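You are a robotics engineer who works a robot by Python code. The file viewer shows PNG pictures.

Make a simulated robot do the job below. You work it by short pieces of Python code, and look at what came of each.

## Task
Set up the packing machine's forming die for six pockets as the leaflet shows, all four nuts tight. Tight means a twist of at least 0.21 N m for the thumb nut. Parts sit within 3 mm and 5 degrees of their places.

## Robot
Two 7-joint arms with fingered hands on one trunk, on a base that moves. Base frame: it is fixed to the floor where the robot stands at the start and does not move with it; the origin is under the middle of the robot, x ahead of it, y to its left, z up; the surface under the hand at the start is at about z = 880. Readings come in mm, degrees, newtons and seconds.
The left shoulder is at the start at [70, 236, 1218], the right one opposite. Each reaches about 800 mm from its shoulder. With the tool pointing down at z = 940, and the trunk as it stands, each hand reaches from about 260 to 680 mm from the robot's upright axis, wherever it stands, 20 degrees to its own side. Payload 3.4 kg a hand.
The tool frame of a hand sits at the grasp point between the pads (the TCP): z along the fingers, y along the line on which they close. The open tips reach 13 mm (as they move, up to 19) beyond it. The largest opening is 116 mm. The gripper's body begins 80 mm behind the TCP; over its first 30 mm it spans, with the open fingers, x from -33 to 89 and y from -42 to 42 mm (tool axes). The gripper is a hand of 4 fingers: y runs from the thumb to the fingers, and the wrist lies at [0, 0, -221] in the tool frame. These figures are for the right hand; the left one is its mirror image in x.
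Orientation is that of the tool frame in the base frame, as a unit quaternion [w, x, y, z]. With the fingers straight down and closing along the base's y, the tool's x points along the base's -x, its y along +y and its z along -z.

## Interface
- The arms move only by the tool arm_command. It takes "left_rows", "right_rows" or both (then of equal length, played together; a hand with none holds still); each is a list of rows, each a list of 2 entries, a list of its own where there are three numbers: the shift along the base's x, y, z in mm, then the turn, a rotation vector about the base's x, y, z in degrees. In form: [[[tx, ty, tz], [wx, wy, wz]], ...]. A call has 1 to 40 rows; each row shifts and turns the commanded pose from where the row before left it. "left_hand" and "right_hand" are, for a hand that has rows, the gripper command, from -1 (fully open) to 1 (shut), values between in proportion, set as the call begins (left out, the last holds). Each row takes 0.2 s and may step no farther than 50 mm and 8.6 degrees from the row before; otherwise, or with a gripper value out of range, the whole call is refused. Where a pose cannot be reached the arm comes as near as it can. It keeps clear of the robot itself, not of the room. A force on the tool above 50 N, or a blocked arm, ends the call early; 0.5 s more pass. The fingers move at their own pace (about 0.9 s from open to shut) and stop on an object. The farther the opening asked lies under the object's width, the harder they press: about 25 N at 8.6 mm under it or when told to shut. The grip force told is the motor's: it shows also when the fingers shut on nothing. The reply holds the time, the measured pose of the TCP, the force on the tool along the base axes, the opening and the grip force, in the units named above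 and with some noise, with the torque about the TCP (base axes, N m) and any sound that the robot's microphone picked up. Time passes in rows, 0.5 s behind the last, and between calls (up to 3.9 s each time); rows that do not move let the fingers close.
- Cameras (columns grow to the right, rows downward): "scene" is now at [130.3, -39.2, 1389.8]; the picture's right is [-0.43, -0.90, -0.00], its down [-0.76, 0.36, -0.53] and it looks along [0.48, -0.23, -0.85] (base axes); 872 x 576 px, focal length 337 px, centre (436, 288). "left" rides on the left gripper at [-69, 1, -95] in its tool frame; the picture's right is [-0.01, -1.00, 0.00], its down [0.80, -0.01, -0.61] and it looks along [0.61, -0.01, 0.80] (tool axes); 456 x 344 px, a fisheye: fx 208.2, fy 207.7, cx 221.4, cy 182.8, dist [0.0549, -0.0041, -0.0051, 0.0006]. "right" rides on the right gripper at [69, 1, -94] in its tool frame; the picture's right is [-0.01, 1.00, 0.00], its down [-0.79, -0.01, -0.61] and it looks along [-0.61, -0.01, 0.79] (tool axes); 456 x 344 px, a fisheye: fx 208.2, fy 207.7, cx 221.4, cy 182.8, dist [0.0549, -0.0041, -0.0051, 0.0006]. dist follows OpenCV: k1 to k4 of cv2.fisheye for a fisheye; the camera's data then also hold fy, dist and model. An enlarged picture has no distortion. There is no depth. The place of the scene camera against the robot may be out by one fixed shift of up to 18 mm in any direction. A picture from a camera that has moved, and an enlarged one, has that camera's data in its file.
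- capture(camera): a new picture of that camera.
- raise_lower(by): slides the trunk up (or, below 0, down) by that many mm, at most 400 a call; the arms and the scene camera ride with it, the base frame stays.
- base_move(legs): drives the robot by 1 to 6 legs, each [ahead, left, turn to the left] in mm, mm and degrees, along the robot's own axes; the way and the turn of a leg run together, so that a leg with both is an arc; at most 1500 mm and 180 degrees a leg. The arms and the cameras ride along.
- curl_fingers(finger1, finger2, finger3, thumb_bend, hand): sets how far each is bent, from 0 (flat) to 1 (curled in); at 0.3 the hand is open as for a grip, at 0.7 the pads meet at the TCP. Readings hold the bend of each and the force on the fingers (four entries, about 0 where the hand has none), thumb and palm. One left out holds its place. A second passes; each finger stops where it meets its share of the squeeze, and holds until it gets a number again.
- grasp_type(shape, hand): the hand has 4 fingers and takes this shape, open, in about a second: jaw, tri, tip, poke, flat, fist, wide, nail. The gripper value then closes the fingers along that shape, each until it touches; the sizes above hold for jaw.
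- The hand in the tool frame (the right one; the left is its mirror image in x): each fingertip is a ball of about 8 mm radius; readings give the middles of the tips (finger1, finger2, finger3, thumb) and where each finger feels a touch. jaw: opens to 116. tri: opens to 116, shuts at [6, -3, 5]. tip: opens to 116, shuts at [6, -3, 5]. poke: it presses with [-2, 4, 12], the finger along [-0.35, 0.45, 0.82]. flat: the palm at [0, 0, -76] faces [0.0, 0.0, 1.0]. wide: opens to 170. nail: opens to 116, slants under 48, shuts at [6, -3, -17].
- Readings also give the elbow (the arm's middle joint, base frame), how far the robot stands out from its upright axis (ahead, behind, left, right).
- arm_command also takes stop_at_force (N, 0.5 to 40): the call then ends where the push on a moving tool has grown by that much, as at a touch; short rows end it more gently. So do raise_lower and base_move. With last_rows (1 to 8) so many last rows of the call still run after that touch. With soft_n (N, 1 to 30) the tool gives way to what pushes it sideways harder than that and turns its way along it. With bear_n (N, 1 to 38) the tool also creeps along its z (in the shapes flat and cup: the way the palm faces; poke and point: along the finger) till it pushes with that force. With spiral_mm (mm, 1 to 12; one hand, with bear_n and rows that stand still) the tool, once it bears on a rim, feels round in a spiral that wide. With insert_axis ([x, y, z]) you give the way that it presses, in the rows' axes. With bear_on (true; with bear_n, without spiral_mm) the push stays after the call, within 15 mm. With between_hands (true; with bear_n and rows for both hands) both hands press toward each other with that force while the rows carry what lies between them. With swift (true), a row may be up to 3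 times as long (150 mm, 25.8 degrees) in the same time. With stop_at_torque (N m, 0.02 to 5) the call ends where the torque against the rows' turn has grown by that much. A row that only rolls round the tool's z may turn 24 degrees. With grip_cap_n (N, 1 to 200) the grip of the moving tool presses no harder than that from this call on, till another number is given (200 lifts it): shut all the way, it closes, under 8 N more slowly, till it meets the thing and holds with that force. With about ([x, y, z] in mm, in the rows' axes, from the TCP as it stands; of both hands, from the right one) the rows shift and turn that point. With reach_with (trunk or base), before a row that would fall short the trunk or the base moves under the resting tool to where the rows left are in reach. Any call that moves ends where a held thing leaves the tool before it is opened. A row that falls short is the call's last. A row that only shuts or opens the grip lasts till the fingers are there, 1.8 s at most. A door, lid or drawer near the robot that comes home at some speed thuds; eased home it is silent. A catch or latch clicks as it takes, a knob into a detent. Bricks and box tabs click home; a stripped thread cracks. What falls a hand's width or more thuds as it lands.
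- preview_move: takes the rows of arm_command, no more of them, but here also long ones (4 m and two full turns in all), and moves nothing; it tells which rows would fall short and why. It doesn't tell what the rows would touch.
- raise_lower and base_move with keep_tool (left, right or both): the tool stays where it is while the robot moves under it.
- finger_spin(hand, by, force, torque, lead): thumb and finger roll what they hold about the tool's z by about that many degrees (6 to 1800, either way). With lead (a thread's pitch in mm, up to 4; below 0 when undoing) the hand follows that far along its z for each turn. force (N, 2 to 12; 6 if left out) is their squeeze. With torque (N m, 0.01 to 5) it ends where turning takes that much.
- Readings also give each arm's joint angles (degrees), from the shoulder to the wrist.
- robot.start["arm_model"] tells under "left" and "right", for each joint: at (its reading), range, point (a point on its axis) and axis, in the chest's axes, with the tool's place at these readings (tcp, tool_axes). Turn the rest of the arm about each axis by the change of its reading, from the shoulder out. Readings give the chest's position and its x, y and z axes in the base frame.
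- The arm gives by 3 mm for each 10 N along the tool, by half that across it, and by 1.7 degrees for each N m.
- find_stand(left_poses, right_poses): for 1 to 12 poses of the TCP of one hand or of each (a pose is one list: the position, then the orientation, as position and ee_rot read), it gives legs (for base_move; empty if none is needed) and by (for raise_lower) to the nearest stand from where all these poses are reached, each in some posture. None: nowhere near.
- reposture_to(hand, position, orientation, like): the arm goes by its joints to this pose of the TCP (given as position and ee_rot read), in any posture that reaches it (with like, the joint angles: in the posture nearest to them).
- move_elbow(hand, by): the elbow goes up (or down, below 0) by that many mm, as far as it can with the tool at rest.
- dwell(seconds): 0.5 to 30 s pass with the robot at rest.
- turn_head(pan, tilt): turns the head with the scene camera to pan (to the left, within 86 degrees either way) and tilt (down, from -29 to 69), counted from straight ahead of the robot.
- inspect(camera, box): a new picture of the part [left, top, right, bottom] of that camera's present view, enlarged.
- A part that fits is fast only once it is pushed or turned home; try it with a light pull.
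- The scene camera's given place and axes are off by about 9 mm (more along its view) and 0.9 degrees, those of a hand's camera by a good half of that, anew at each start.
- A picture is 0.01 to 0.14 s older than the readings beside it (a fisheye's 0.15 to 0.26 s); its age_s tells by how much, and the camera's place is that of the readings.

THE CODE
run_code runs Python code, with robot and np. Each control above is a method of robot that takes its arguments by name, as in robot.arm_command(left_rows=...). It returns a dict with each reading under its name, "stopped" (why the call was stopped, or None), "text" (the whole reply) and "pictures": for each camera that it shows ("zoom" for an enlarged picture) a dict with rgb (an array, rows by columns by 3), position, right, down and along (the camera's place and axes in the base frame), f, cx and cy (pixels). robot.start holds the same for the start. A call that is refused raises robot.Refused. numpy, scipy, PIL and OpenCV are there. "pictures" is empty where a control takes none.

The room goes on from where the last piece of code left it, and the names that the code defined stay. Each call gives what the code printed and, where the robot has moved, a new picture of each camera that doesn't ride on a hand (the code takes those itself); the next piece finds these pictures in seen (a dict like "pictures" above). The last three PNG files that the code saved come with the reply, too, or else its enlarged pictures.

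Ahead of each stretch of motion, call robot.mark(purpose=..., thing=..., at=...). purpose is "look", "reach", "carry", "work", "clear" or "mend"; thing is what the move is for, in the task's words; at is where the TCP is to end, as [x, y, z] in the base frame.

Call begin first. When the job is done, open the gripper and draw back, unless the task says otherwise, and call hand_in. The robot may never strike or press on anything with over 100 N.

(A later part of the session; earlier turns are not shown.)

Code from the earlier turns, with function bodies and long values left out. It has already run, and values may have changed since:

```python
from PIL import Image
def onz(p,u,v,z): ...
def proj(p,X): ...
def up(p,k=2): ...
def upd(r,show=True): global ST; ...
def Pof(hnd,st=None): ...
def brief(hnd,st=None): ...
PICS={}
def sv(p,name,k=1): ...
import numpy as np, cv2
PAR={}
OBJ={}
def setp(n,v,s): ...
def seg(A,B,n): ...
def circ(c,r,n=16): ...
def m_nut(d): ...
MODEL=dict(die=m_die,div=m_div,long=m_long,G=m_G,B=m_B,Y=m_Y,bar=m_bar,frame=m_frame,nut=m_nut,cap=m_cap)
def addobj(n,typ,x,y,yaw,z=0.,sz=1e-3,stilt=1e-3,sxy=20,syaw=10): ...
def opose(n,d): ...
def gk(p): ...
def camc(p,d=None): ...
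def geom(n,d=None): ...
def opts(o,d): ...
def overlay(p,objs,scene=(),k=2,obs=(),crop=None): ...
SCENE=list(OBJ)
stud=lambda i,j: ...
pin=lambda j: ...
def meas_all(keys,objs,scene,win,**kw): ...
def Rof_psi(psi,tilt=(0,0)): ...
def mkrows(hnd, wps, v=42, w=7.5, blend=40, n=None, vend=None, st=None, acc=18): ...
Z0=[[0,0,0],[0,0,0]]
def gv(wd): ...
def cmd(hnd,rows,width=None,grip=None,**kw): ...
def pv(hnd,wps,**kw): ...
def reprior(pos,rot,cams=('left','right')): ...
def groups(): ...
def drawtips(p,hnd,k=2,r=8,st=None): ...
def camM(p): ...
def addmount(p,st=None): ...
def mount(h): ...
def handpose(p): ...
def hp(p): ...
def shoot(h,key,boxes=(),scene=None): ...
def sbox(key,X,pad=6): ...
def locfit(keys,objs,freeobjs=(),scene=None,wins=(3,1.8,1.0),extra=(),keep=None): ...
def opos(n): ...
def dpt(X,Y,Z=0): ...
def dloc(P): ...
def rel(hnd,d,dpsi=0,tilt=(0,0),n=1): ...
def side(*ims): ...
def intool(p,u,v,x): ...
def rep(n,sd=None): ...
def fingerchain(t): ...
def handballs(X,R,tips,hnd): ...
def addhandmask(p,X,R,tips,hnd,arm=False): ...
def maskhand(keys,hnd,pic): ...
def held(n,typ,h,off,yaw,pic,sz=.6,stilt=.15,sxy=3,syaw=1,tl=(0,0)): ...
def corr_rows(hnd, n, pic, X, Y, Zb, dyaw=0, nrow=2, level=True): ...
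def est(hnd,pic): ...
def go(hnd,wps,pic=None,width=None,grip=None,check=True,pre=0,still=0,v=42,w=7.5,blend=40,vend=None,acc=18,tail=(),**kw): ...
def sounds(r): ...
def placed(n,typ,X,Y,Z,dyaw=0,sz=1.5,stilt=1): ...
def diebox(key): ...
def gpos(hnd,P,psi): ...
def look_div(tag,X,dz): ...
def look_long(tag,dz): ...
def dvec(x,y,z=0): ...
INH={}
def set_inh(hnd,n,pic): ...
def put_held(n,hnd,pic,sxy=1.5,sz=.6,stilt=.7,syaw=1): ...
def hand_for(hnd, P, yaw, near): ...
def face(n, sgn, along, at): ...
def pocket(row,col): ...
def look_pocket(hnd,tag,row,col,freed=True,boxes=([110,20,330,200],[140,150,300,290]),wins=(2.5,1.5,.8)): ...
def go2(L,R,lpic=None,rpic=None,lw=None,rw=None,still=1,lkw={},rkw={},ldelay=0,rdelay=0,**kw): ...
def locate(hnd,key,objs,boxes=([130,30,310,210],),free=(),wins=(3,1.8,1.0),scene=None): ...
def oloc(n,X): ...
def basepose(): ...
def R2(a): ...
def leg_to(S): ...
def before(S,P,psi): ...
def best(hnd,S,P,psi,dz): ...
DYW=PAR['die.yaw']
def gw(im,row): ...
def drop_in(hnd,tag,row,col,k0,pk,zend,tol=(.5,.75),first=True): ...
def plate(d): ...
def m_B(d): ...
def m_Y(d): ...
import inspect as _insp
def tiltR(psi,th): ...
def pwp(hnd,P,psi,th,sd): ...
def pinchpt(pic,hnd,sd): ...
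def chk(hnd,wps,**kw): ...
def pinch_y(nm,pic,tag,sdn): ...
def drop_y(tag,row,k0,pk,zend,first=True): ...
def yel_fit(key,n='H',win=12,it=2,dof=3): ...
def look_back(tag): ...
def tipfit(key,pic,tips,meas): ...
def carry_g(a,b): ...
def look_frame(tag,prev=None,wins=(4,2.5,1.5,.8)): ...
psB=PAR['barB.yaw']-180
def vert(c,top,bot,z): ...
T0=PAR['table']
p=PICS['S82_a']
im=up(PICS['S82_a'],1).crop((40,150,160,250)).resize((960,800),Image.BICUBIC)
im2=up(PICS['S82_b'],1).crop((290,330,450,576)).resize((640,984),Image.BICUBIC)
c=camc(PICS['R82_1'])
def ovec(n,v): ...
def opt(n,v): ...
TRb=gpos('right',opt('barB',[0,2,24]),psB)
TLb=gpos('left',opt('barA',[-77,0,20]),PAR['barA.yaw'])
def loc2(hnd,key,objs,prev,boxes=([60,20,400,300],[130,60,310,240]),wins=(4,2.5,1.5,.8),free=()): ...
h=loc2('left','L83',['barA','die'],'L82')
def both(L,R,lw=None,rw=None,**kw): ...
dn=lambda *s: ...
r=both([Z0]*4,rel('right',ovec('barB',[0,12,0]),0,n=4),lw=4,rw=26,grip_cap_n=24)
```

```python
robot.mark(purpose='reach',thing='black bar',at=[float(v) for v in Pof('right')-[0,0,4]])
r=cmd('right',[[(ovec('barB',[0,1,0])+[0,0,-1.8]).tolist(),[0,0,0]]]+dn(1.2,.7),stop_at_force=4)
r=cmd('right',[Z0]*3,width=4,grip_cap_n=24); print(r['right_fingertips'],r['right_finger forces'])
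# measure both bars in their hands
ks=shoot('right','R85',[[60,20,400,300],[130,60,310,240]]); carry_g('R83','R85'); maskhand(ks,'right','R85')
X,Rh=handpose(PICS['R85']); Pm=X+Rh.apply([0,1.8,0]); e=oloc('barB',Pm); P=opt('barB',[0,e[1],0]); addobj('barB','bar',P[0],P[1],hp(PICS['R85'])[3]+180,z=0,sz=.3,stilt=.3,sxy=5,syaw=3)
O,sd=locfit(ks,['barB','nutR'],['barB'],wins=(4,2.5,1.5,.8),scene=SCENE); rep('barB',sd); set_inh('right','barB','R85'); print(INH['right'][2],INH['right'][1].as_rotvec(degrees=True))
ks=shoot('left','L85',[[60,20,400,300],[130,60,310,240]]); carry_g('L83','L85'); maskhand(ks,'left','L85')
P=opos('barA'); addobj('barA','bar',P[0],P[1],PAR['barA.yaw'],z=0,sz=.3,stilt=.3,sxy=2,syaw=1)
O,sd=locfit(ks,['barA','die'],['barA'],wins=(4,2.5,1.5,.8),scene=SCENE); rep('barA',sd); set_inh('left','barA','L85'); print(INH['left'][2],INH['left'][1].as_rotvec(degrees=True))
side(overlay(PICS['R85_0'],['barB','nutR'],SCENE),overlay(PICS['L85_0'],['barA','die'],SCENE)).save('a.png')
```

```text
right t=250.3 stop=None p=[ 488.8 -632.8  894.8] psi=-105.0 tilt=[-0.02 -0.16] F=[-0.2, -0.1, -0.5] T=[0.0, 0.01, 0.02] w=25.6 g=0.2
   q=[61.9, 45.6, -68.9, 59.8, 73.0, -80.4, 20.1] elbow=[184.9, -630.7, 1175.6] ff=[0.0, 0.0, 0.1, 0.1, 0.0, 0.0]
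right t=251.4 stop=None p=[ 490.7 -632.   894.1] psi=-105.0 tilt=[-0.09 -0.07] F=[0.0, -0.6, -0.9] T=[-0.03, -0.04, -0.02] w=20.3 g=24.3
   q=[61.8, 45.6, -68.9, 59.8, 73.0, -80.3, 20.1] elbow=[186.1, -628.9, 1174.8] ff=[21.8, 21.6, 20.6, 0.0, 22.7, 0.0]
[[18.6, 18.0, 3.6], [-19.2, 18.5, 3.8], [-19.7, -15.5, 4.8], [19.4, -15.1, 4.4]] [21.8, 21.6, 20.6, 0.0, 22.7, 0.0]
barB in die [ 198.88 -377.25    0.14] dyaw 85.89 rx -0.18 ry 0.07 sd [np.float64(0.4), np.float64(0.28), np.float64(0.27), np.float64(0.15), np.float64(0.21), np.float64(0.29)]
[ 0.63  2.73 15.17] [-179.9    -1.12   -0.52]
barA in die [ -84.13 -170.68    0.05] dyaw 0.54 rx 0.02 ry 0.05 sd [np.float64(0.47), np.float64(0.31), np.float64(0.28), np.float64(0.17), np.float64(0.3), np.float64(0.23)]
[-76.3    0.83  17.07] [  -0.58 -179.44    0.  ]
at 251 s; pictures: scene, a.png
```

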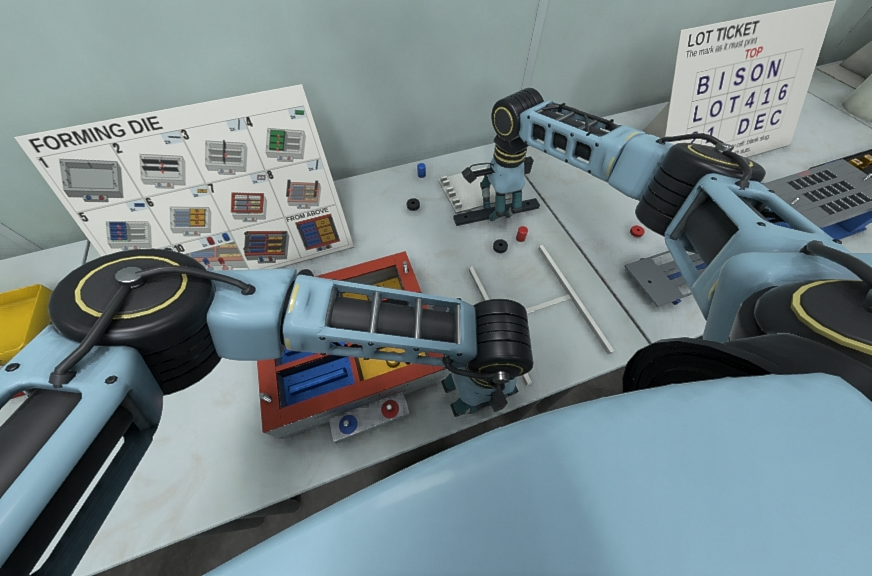

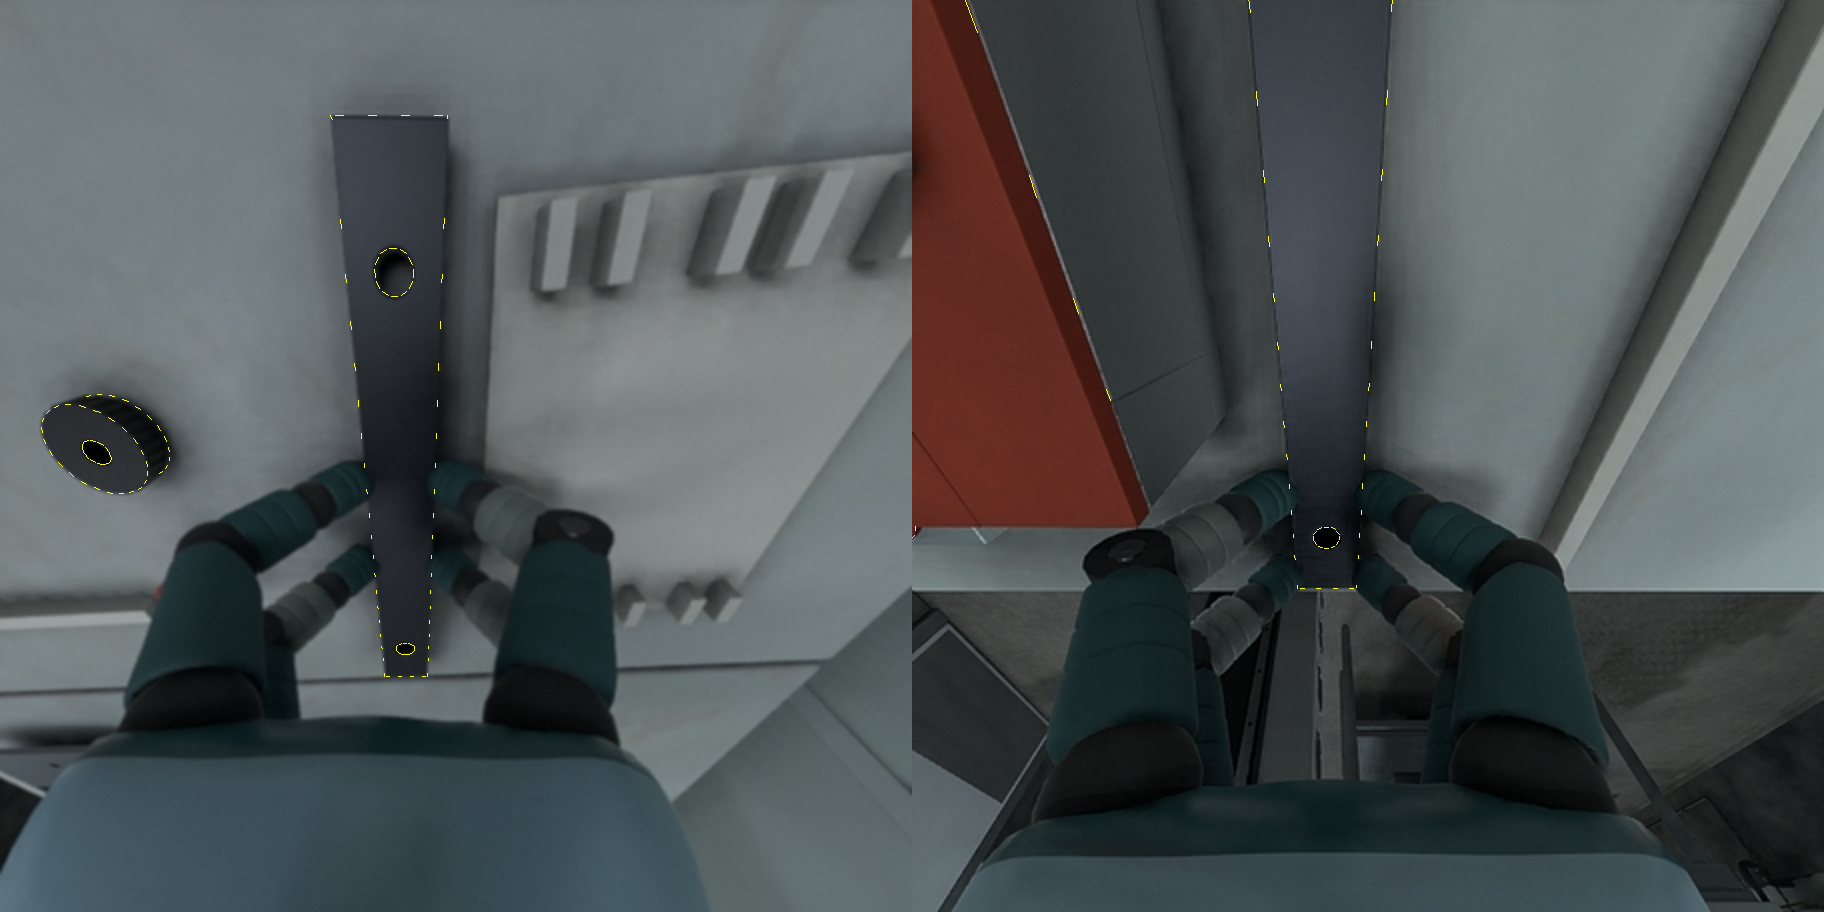

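```python
robot.mark(purpose='carry',thing='black bars',at=[float(v) for v in hand_for('left',dpt(0,128,63),DYW,DYW)[:3]])
r=both(dn(-3,-7,-10,-7)+[Z0]*2,dn(-3,-7,-10,-7)+[Z0]*2); print(r.get('left_mean force'),r.get('right_mean force'),r['left_wrist_torque'])
SCENE.remove('barA'); SCENE.remove('barB')
def held_fit(hnd,tag,prev,fx,n='H',boxes=([60,20,400,300],[130,60,310,240]),sk=(),wins=(4,2.5,1.5,.8),stilt=1.5):
    k=hnd[0].upper()+tag; ks=shoot(hnd,k,boxes)
    if prev: carry_g(prev,k)
    put_held(n,hnd,k,sxy=1,sz=1,stilt=stilt); maskhand(ks,hnd,k)
    O,sd=locfit(ks+list(sk),[n]+fx,[n],scene=SCENE+[n],wins=wins); rep(n,sd); old=INH[hnd]; set_inh(hnd,n,k); print('in hand',INH[hnd][2],(INH[hnd][1]*old[1].inv()).as_rotvec(degrees=True)); return k,O
k,O=held_fit('left','86','L85',['die','F'],n='HL'); k,O=held_fit('right','86','R85',['nutR'],n='HR')
side(overlay(PICS['R86_0'],['HR','nutR'],SCENE),overlay(PICS['L86_0'],['HL','die','F'],SCENE)).save('a.png')
```

```text
left t=252.9 stop=None p=[ 180.7 -357.7  922.5] psi=-11.1 tilt=[-0.26 -0.32] F=[-0.4, 0.3, -1.5] T=[0.03, 0.1, -0.02] w=20.7 g=23.9
   q=[80.4, -15.6, -106.7, 97.9, -101.9, 77.5, 21.8] elbow=[311.2, -91.0, 1215.2] ff=[21.6, 22.6, 22.0, 0.0, 22.4, 0.0]
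right t=252.9 stop=None p=[ 488.9 -632.   922. ] psi=-105.0 tilt=[-0.02 -0.16] F=[0.2, 0.2, -2.1] T=[-0.02, 0.02, 0.01] w=20.3 g=24.1
   q=[63.6, 47.5, -67.8, 63.4, 73.3, -83.8, 21.4] elbow=[181.0, -637.9, 1183.8] ff=[22.1, 21.4, 20.7, 0.0, 22.9, 0.0]
[0.12, 0.27, -1.45] [-0.3, -0.24, -0.95] [0.03, 0.1, -0.02]
HL in die [ -84.64 -171.15   26.7 ] dyaw 0.55 rx -0.81 ry -0.01 sd [np.float64(0.42), np.float64(0.28), np.float64(0.58), np.float64(0.14), np.float64(1.25), np.float64(0.44)]
in hand [-75.44   0.61  16.93] [ 0.98 -0.53  0.09]
HR in die [ 198.68 -377.39   28.26] dyaw 85.47 rx 0.81 ry 1.07 sd [np.float64(0.45), np.float64(0.27), np.float64(0.56), np.float64(0.15), np.float64(0.37), np.float64(0.96)]
in hand [ 0.36  2.54 14.91] [1.13 0.76 0.19]
at 253 s; pictures: scene, a.png
```

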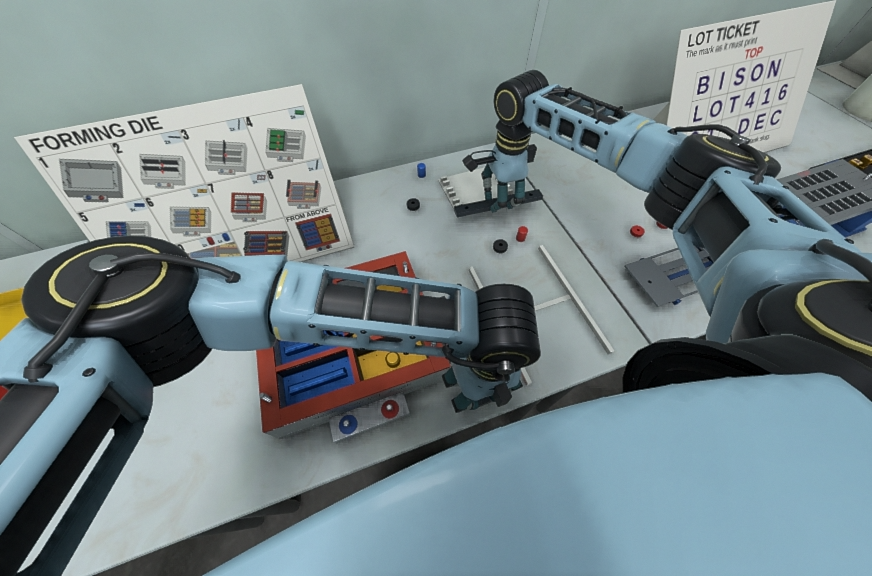

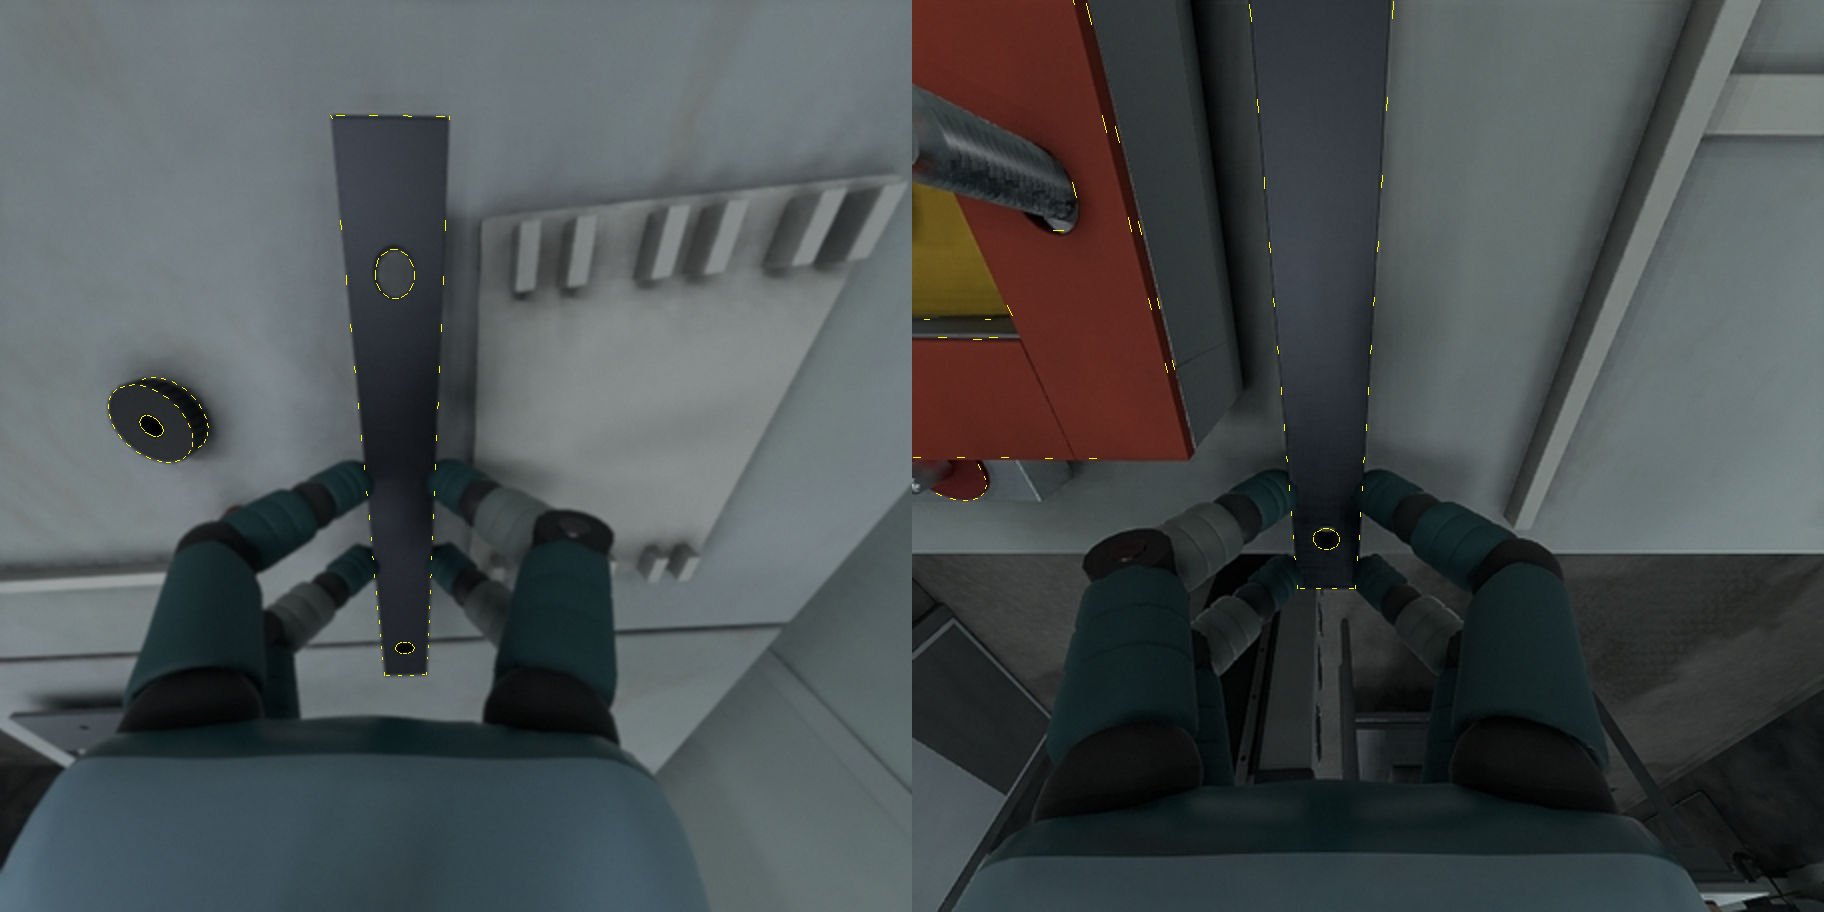

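```python
set_inh('left','barA','L85'); set_inh('right','barB','R85')
Lw=[hand_for('left',dpt(-86,-170,104),DYW,DYW),hand_for('left',dpt(0,128,104),DYW,DYW),hand_for('left',dpt(0,128,91.5),DYW,DYW)]
Rw=[hand_for('right',dpt(190,-370,104),DYW+86,psB),hand_for('right',dpt(60,-215,106),DYW+15,DYW-70),hand_for('right',dpt(0,-128,104),DYW,DYW),hand_for('right',dpt(0,-128,91.5),DYW,DYW)]
Rw[1]=np.r_[dpt(60,-215,121),DYW-20,0,0]
print(np.round(Lw,1),np.round(Rw,1))
go2([tuple(w) for w in Lw],[tuple(w) for w in Rw],lpic='L86',rpic='R86',still=2,lkw=dict(blend=15,v=36,acc=11),rkw=dict(blend=20,v=36,acc=11),rdelay=3)
FX=['die','F','b_front','b_mid','b_back','y_front','y_mid','y_back']
sbox('S87',[dpt(i*125,j*145,z) for i in(-1,1) for j in(-1,1) for z in (57,95)])
sv(PICS['S87'],'b.png',1)
ks=shoot('left','L87',[[60,20,400,300]]); ks=shoot('right','R87',[[60,20,400,300]])
side(up(PICS['L87'],2),up(PICS['R87'],2)).save('a.png')
```

```text
[[ 179.  -357.5  998.7  -11.7   -0.1   -0.5]
 [ 322.   -82.3  998.7  -11.7   -0.1   -0.5]
 [ 322.   -82.3  986.2  -11.7   -0.1   -0.5]] [[ 482.5 -622.6  997.6 -104.6    0.3   -0.2]
 [ 388.3 -445.1  999.4  -31.3    0.     0. ]
 [ 346.8 -350.9  997.6  -10.6    0.2    0.3]
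 [ 346.8 -350.9  985.1  -10.6    0.2    0.3]]
left t=258.6 stop=None p=[320.8 -78.  986.2] psi=-11.6 tilt=[-0.78 -0.84] F=[-0.2, -0.5, -1.4] T=[-0.01, 0.12, 0.0] w=20.8 g=23.8
   q=[90.6, 54.5, -103.6, 135.7, -100.2, 80.0, -12.9] elbow=[280.5, 219.2, 1262.9] ff=[22.1, 22.5, 22.1, 0.0, 22.3, 0.0]
right t=258.6 stop=None p=[ 345.4 -351.2  985.9] psi=-10.3 tilt=[0.03 0.34] F=[-0.2, 0.4, -2.2] T=[0.01, 0.0, -0.03] w=20.4 g=24.0
   q=[65.3, 42.8, -75.4, 119.8, 73.4, -96.5, -12.7] elbow=[199.1, -621.4, 1182.6] ff=[22.4, 22.3, 21.7, 0.1, 23.0, 0.1]
at 259 s; pictures: scene, b.png, a.png
```

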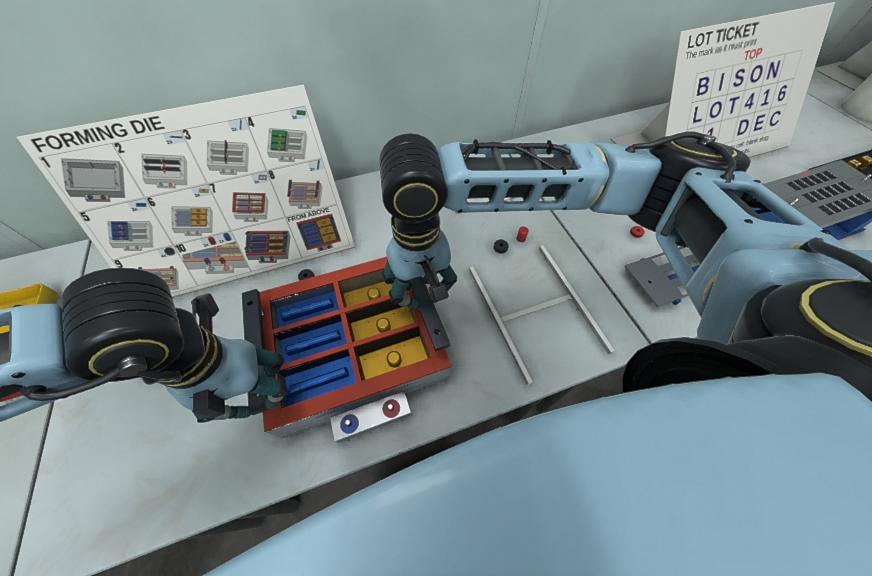

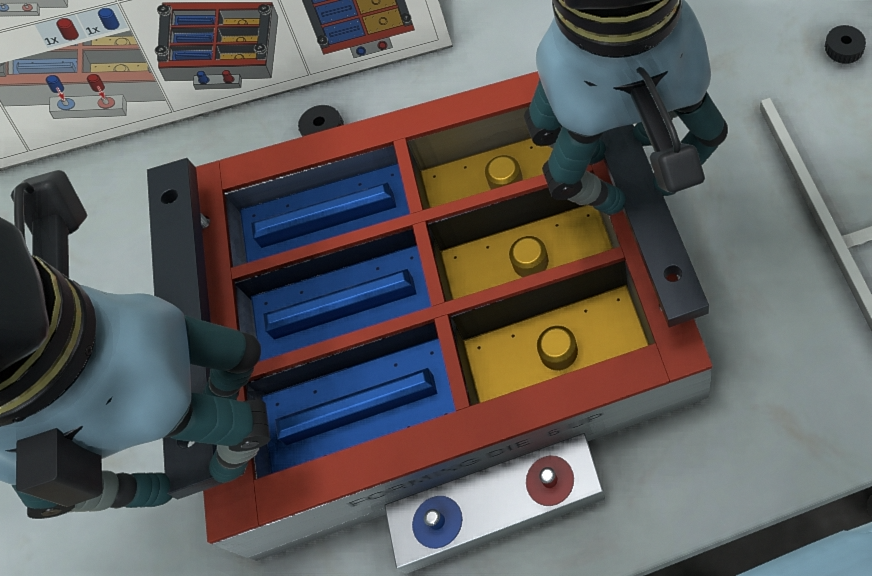

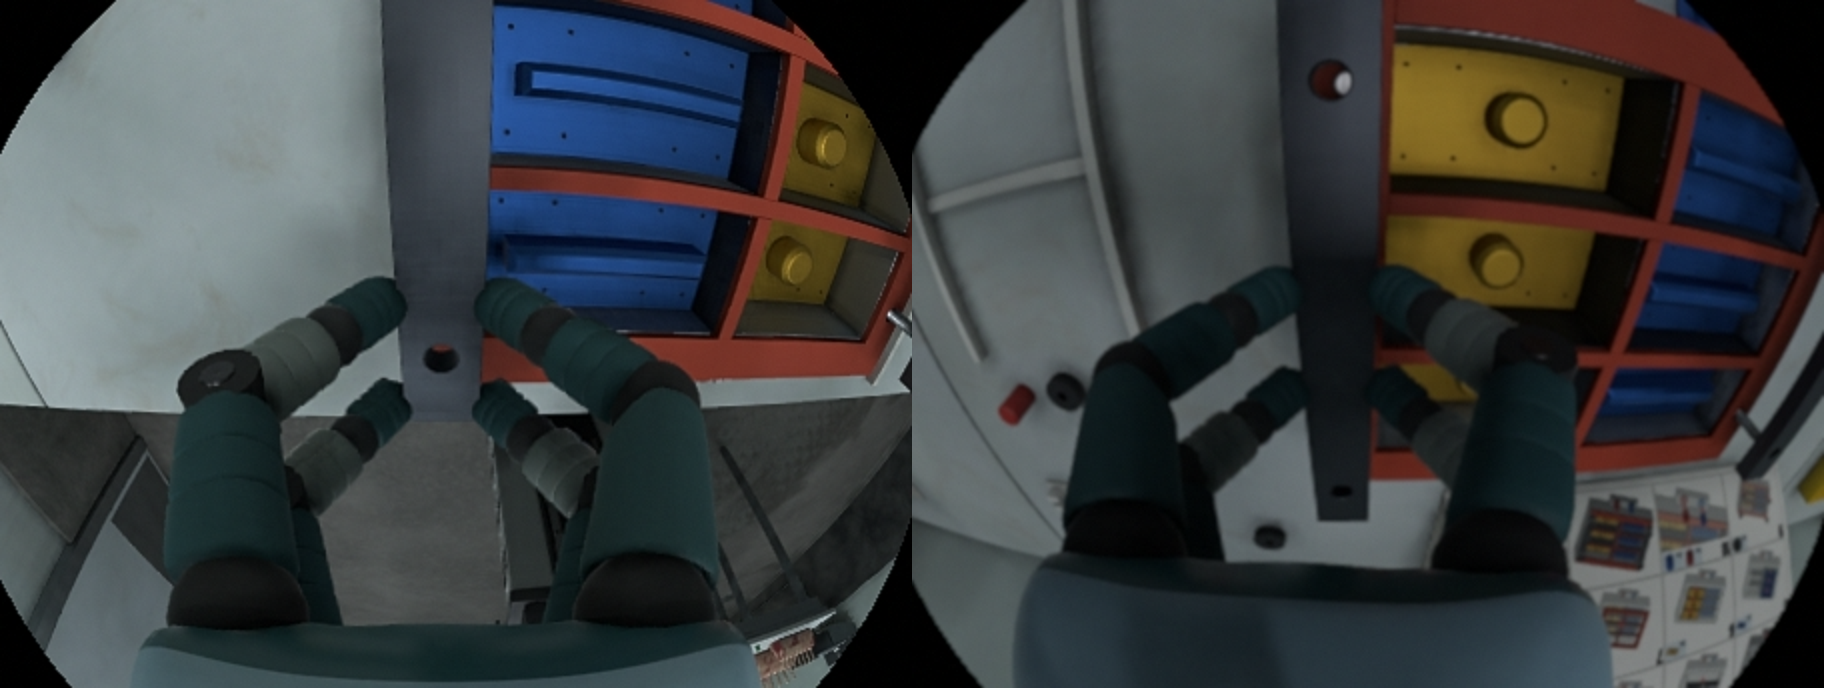

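```python
o=m_nut(PAR.get); print(type(o),len(o)); 
for x in o: print(type(x), getattr(x,'shape',None), (len(x), type(x[0]), getattr(x[0],'shape',None), x[0]) if isinstance(x,(list,tuple)) and len(x) else '')
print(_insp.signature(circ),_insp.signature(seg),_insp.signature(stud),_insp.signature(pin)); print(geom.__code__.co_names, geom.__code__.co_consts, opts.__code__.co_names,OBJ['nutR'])
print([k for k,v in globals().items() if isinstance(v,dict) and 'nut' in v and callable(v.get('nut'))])
```

```text
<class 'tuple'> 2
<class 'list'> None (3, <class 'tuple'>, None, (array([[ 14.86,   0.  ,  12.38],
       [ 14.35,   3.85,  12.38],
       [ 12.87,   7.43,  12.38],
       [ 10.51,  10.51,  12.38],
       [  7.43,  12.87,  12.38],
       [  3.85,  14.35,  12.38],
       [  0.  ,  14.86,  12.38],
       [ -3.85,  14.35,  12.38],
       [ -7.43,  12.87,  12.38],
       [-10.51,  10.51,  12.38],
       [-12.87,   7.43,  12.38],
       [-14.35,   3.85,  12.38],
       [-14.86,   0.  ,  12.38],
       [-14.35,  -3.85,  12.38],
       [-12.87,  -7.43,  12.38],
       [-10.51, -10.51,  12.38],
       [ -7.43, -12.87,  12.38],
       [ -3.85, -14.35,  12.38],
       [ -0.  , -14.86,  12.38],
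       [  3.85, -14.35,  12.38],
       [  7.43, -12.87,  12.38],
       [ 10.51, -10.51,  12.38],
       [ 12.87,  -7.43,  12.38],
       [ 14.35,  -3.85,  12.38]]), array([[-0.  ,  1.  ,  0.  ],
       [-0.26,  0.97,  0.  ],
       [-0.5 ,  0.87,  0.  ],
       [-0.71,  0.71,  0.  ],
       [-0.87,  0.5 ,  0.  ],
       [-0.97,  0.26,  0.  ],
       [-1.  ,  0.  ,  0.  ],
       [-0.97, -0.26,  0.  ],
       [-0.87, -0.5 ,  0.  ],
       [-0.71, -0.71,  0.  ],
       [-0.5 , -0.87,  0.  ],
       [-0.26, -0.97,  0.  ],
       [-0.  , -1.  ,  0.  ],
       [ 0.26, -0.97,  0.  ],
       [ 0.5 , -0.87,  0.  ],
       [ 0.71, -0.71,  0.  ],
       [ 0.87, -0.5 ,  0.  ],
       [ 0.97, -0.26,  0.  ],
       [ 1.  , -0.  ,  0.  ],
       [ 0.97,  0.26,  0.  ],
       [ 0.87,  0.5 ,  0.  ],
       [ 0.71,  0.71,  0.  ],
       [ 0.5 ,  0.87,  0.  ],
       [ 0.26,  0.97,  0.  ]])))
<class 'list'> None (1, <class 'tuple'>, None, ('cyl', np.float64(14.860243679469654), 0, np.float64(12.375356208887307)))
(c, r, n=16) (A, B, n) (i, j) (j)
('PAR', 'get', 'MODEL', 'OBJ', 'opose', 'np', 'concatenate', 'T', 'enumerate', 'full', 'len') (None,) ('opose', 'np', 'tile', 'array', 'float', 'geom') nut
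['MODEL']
at 259 s; pictures: none, as the robot has not moved
```

```python
setp('stud.r',3.2,.3)
def m_studs(d):
    return [circ((i*d('die.ux'),j*d('die.uy'),d('die.H')+d('die.uh')),d('stud.r'),16) for i in(-1,1) for j in(-1,1)],[]
MODEL['studs']=m_studs; addobj('studs','studs',PAR['die.x'],PAR['die.y'],PAR['die.yaw'],sxy=.01,syaw=.01)
INS=['b_front','b_mid','b_back','y_front','y_mid','y_back']
def loosen(n,sxy=.8,syaw=.5):
    for k in 'xy': setp(n+'.'+k,PAR[n+'.'+k],sxy)
    setp(n+'.yaw',PAR[n+'.yaw'],syaw)
    for k in ('z','rx','ry'): setp(n+'.'+k,PAR[n+'.'+k],.2)
for n in ('y_front','y_mid','y_back'): PAR[n+'.z']=13.6; PAR[n+'.rx']=PAR[n+'.ry']=0
# frame against the studs, from the pictures in which a stud tip and the frame show together
loosen('F')
O,sd=locfit(['L82_0','L82_1','R81_0','S87'],['die','F','studs'],['F'],scene=SCENE,wins=(4,3,2,1.2,.8)); rep('F',sd)
print([ (k,[round(PAR[gk(PICS[k])+str(i)],2) for i in range(6)]) for k in ('L82_0','S87')])
side(overlay(PICS['L82_0'],['die','F','studs'],SCENE,obs=O),overlay(PICS['S87'],['die','F','studs']+INS,SCENE,k=1)).save('a.png')
```

```text
F in die [-0.05 -0.09 57.21] dyaw -0.24 rx 0.01 ry 0.12 sd [np.float64(0.1), np.float64(0.1), np.float64(0.12), np.float64(0.05), np.float64(0.07), np.float64(0.06)]
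[('L82_0', [np.float64(1.83), np.float64(-0.37), np.float64(0.04), np.float64(-0.08), np.float64(-0.03), np.float64(-0.01)]), ('S87', [np.float64(-0.09), np.float64(0.03), np.float64(0.73), np.float64(-0.03), np.float64(0.05), np.float64(-0.05)])]
at 259 s; pictures: a.png
```

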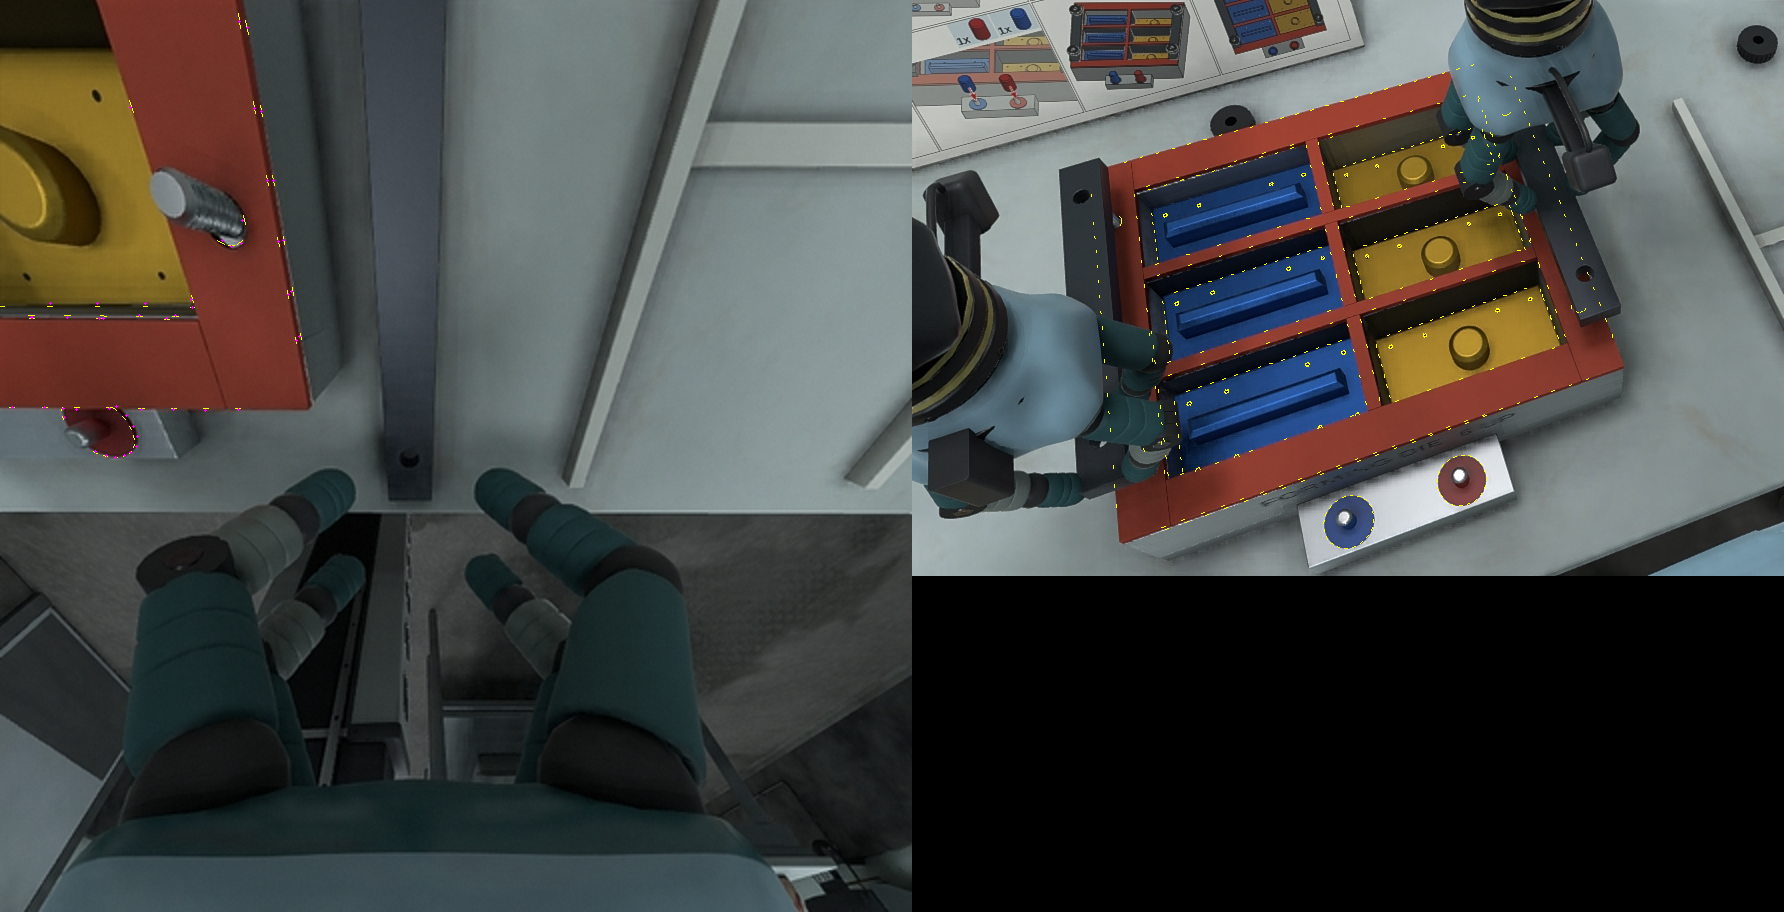

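```python
def look_bars(tag,hands=('left','right'),prev=None,wins=(6,4,2.5,1.5,.8),ins=False):
    keys=[]; nm={'left':'HL','right':'HR'}; H=[nm[h] for h in hands]
    for hnd in hands:
        k=hnd[0].upper()+tag; ks=shoot(hnd,k,[[120,5,330,215],[200,10,420,230]])
        if prev: carry_g(hnd[0].upper()+prev,k)
        put_held(nm[hnd],hnd,k,sxy=.7,sz=.5,stilt=.5,syaw=.5); maskhand(ks,hnd,k)
        O,sd=locfit(ks,['F']+INS,scene=SCENE+[nm[hnd]],wins=wins)
        put_held(nm[hnd],hnd,k,sxy=.7,sz=.5,stilt=.5,syaw=.5); keys+=ks
    sbox('S'+tag,[dpt(i*125,j*145,z) for i in(-1,1) for j in(-1,1) for z in (57,95)])
    sbox('S'+tag+'_l',[dpt(75+i*40,128+j*40,85) for i in(-1,1) for j in(-1,1)]); sbox('S'+tag+'_r',[dpt(-75+i*40,-128+j*40,85) for i in(-1,1) for j in(-1,1)])
    if ins:
        for n in INS: loosen(n)
    O,sd=locfit(keys+['S'+tag,'S'+tag+'_l','S'+tag+'_r'],['F','die']+INS+H,H+(INS if ins else []),scene=SCENE+H,wins=(3,2,1.2,.8))
    out={}
    for hnd in hands:
        n=nm[hnd]; rep(n,sd); set_inh(hnd,n,hnd[0].upper()+tag); Y=128 if hnd=='left' else -128
        hs=sorted([dloc(opt(n,[s*75,0,-1.4])) for s in(-1,1)],key=lambda v:v[0]); out[hnd]=[hs[0]-[-75,Y,0],hs[1]-[75,Y,0]]
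        print(hnd,'front hole',out[hnd][0].round(2),'rear hole',out[hnd][1].round(2),'in hand',INH[hnd][2])
    ims=[overlay(PICS[h[0].upper()+tag+'_0'],['F']+INS+[nm[h]],SCENE+H,obs=O) for h in hands]; side(*ims).save('a.png')
    side(overlay(PICS['S'+tag+'_l'],['F']+H,SCENE+H,k=1),overlay(PICS['S'+tag+'_r'],['F']+H,SCENE+H,k=1)).save('b.png')
    return out
out=look_bars('88',ins=True)
```

```text
HL in die [ -1.82 129.8   89.43] dyaw 0.11 rx -1.00 ry 1.12 sd [np.float64(0.1), np.float64(0.08), np.float64(0.09), np.float64(0.05), np.float64(0.28), np.float64(0.09)]
left front hole [-1.84  1.64 89.22] rear hole [-1.86  1.9  86.84] in hand [-76.25   0.78  18.36]
HR in die [  -0.24 -131.35   90.5 ] dyaw 180.30 rx -0.11 ry 0.36 sd [np.float64(0.07), np.float64(0.09), np.float64(0.13), np.float64(0.06), np.float64(0.34), np.float64(0.11)]
right front hole [-0.24 -3.75 89.53] rear hole [-0.25 -2.96 88.67] in hand [ 0.38  2.46 15.58]
at 259 s; pictures: a.png, b.png
```

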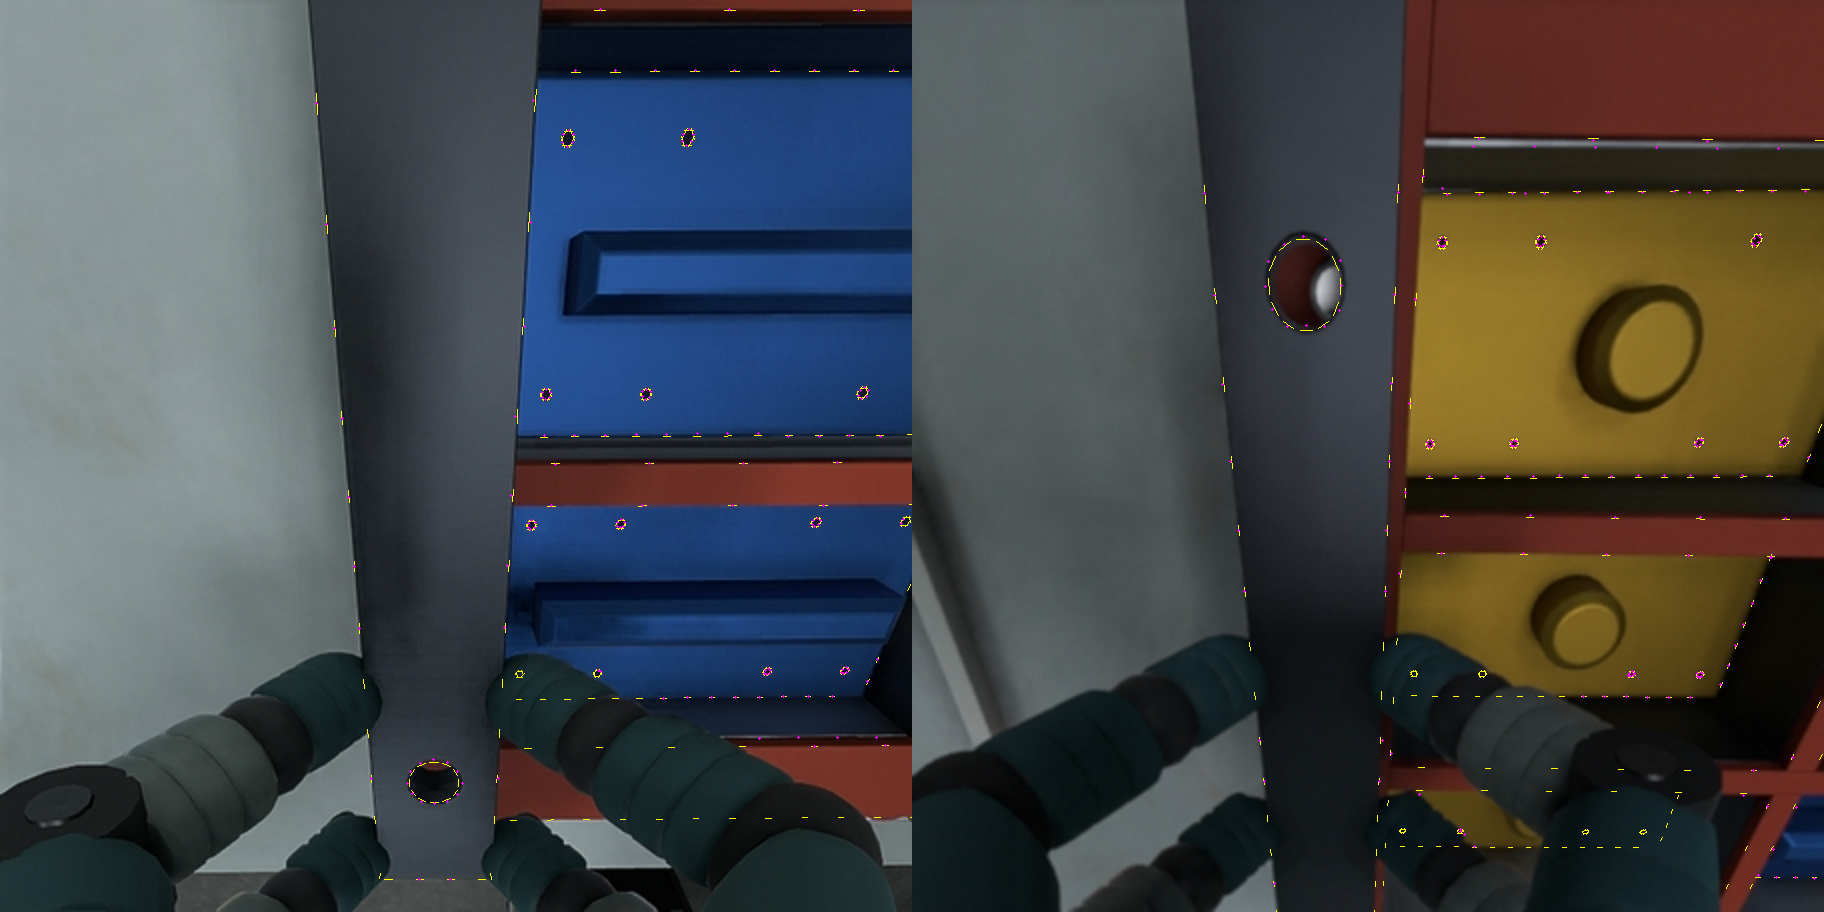

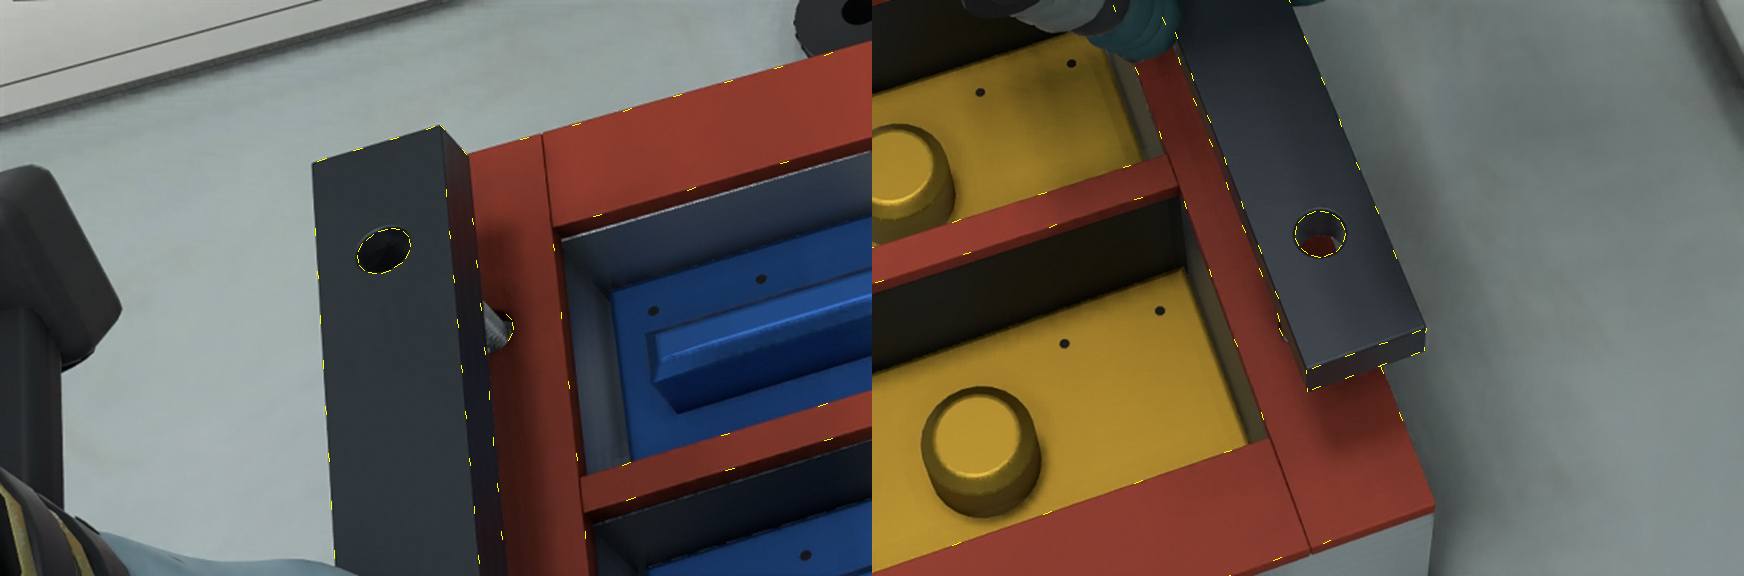

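```python
Lr=corr_rows('left','HL','L88',0,128,87.4,level=True); Rr=corr_rows('right','HR','R88',0,-128,87.4,level=True)
r=both(Lr+[Z0]*2,Rr+[Z0]*2)
out=look_bars('89',prev='88',wins=(4,2.5,1.5,.8))
```

```text
corr [ 1.14 -2.27 -3.25] [ 1.   -1.12 -0.11]
corr [ 0.78  3.21 -3.11] [ 0.11 -0.36 -0.3 ]
left t=259.6 stop=None p=[321.6 -81.4 983.7] psi=-12.1 tilt=[ 0.16 -1.75] F=[0.4, 0.5, -2.0] T=[0.04, 0.11, 0.01] w=20.7 g=24.2
   q=[90.3, 53.0, -104.1, 135.4, -101.8, 80.3, -11.9] elbow=[285.5, 218.0, 1262.8] ff=[22.3, 22.4, 22.2, 0.0, 22.6, 0.0]
right t=259.6 stop=None p=[ 346.6 -345.8  982.4] psi=-10.8 tilt=[ 0.22 -0.14] F=[-0.7, 0.7, -2.5] T=[0.04, -0.02, 0.02] w=20.5 g=24.0
   q=[64.9, 42.2, -75.8, 119.5, 72.4, -95.9, -11.9] elbow=[200.7, -617.5, 1181.4] ff=[22.1, 23.3, 22.1, 0.0, 23.4, 0.1]
HL in die [  0.78 126.93  87.19] dyaw -0.36 rx -0.35 ry 0.14 sd [np.float64(0.09), np.float64(0.07), np.float64(0.08), np.float64(0.05), np.float64(0.28), np.float64(0.09)]
left front hole [ 0.78 -0.6  85.88] rear hole [ 0.78 -1.56 85.71] in hand [-76.38   0.72  18.68]
HR in die [   0.44 -127.62   86.54] dyaw 180.00 rx 0.17 ry 0.26 sd [np.float64(0.07), np.float64(0.09), np.float64(0.12), np.float64(0.06), np.float64(0.34), np.float64(0.11)]
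right front hole [ 0.44  0.39 85.51] rear hole [ 0.43  0.38 84.76] in hand [ 0.11  2.32 15.65]
at 260 s; pictures: scene, a.png, b.png
```

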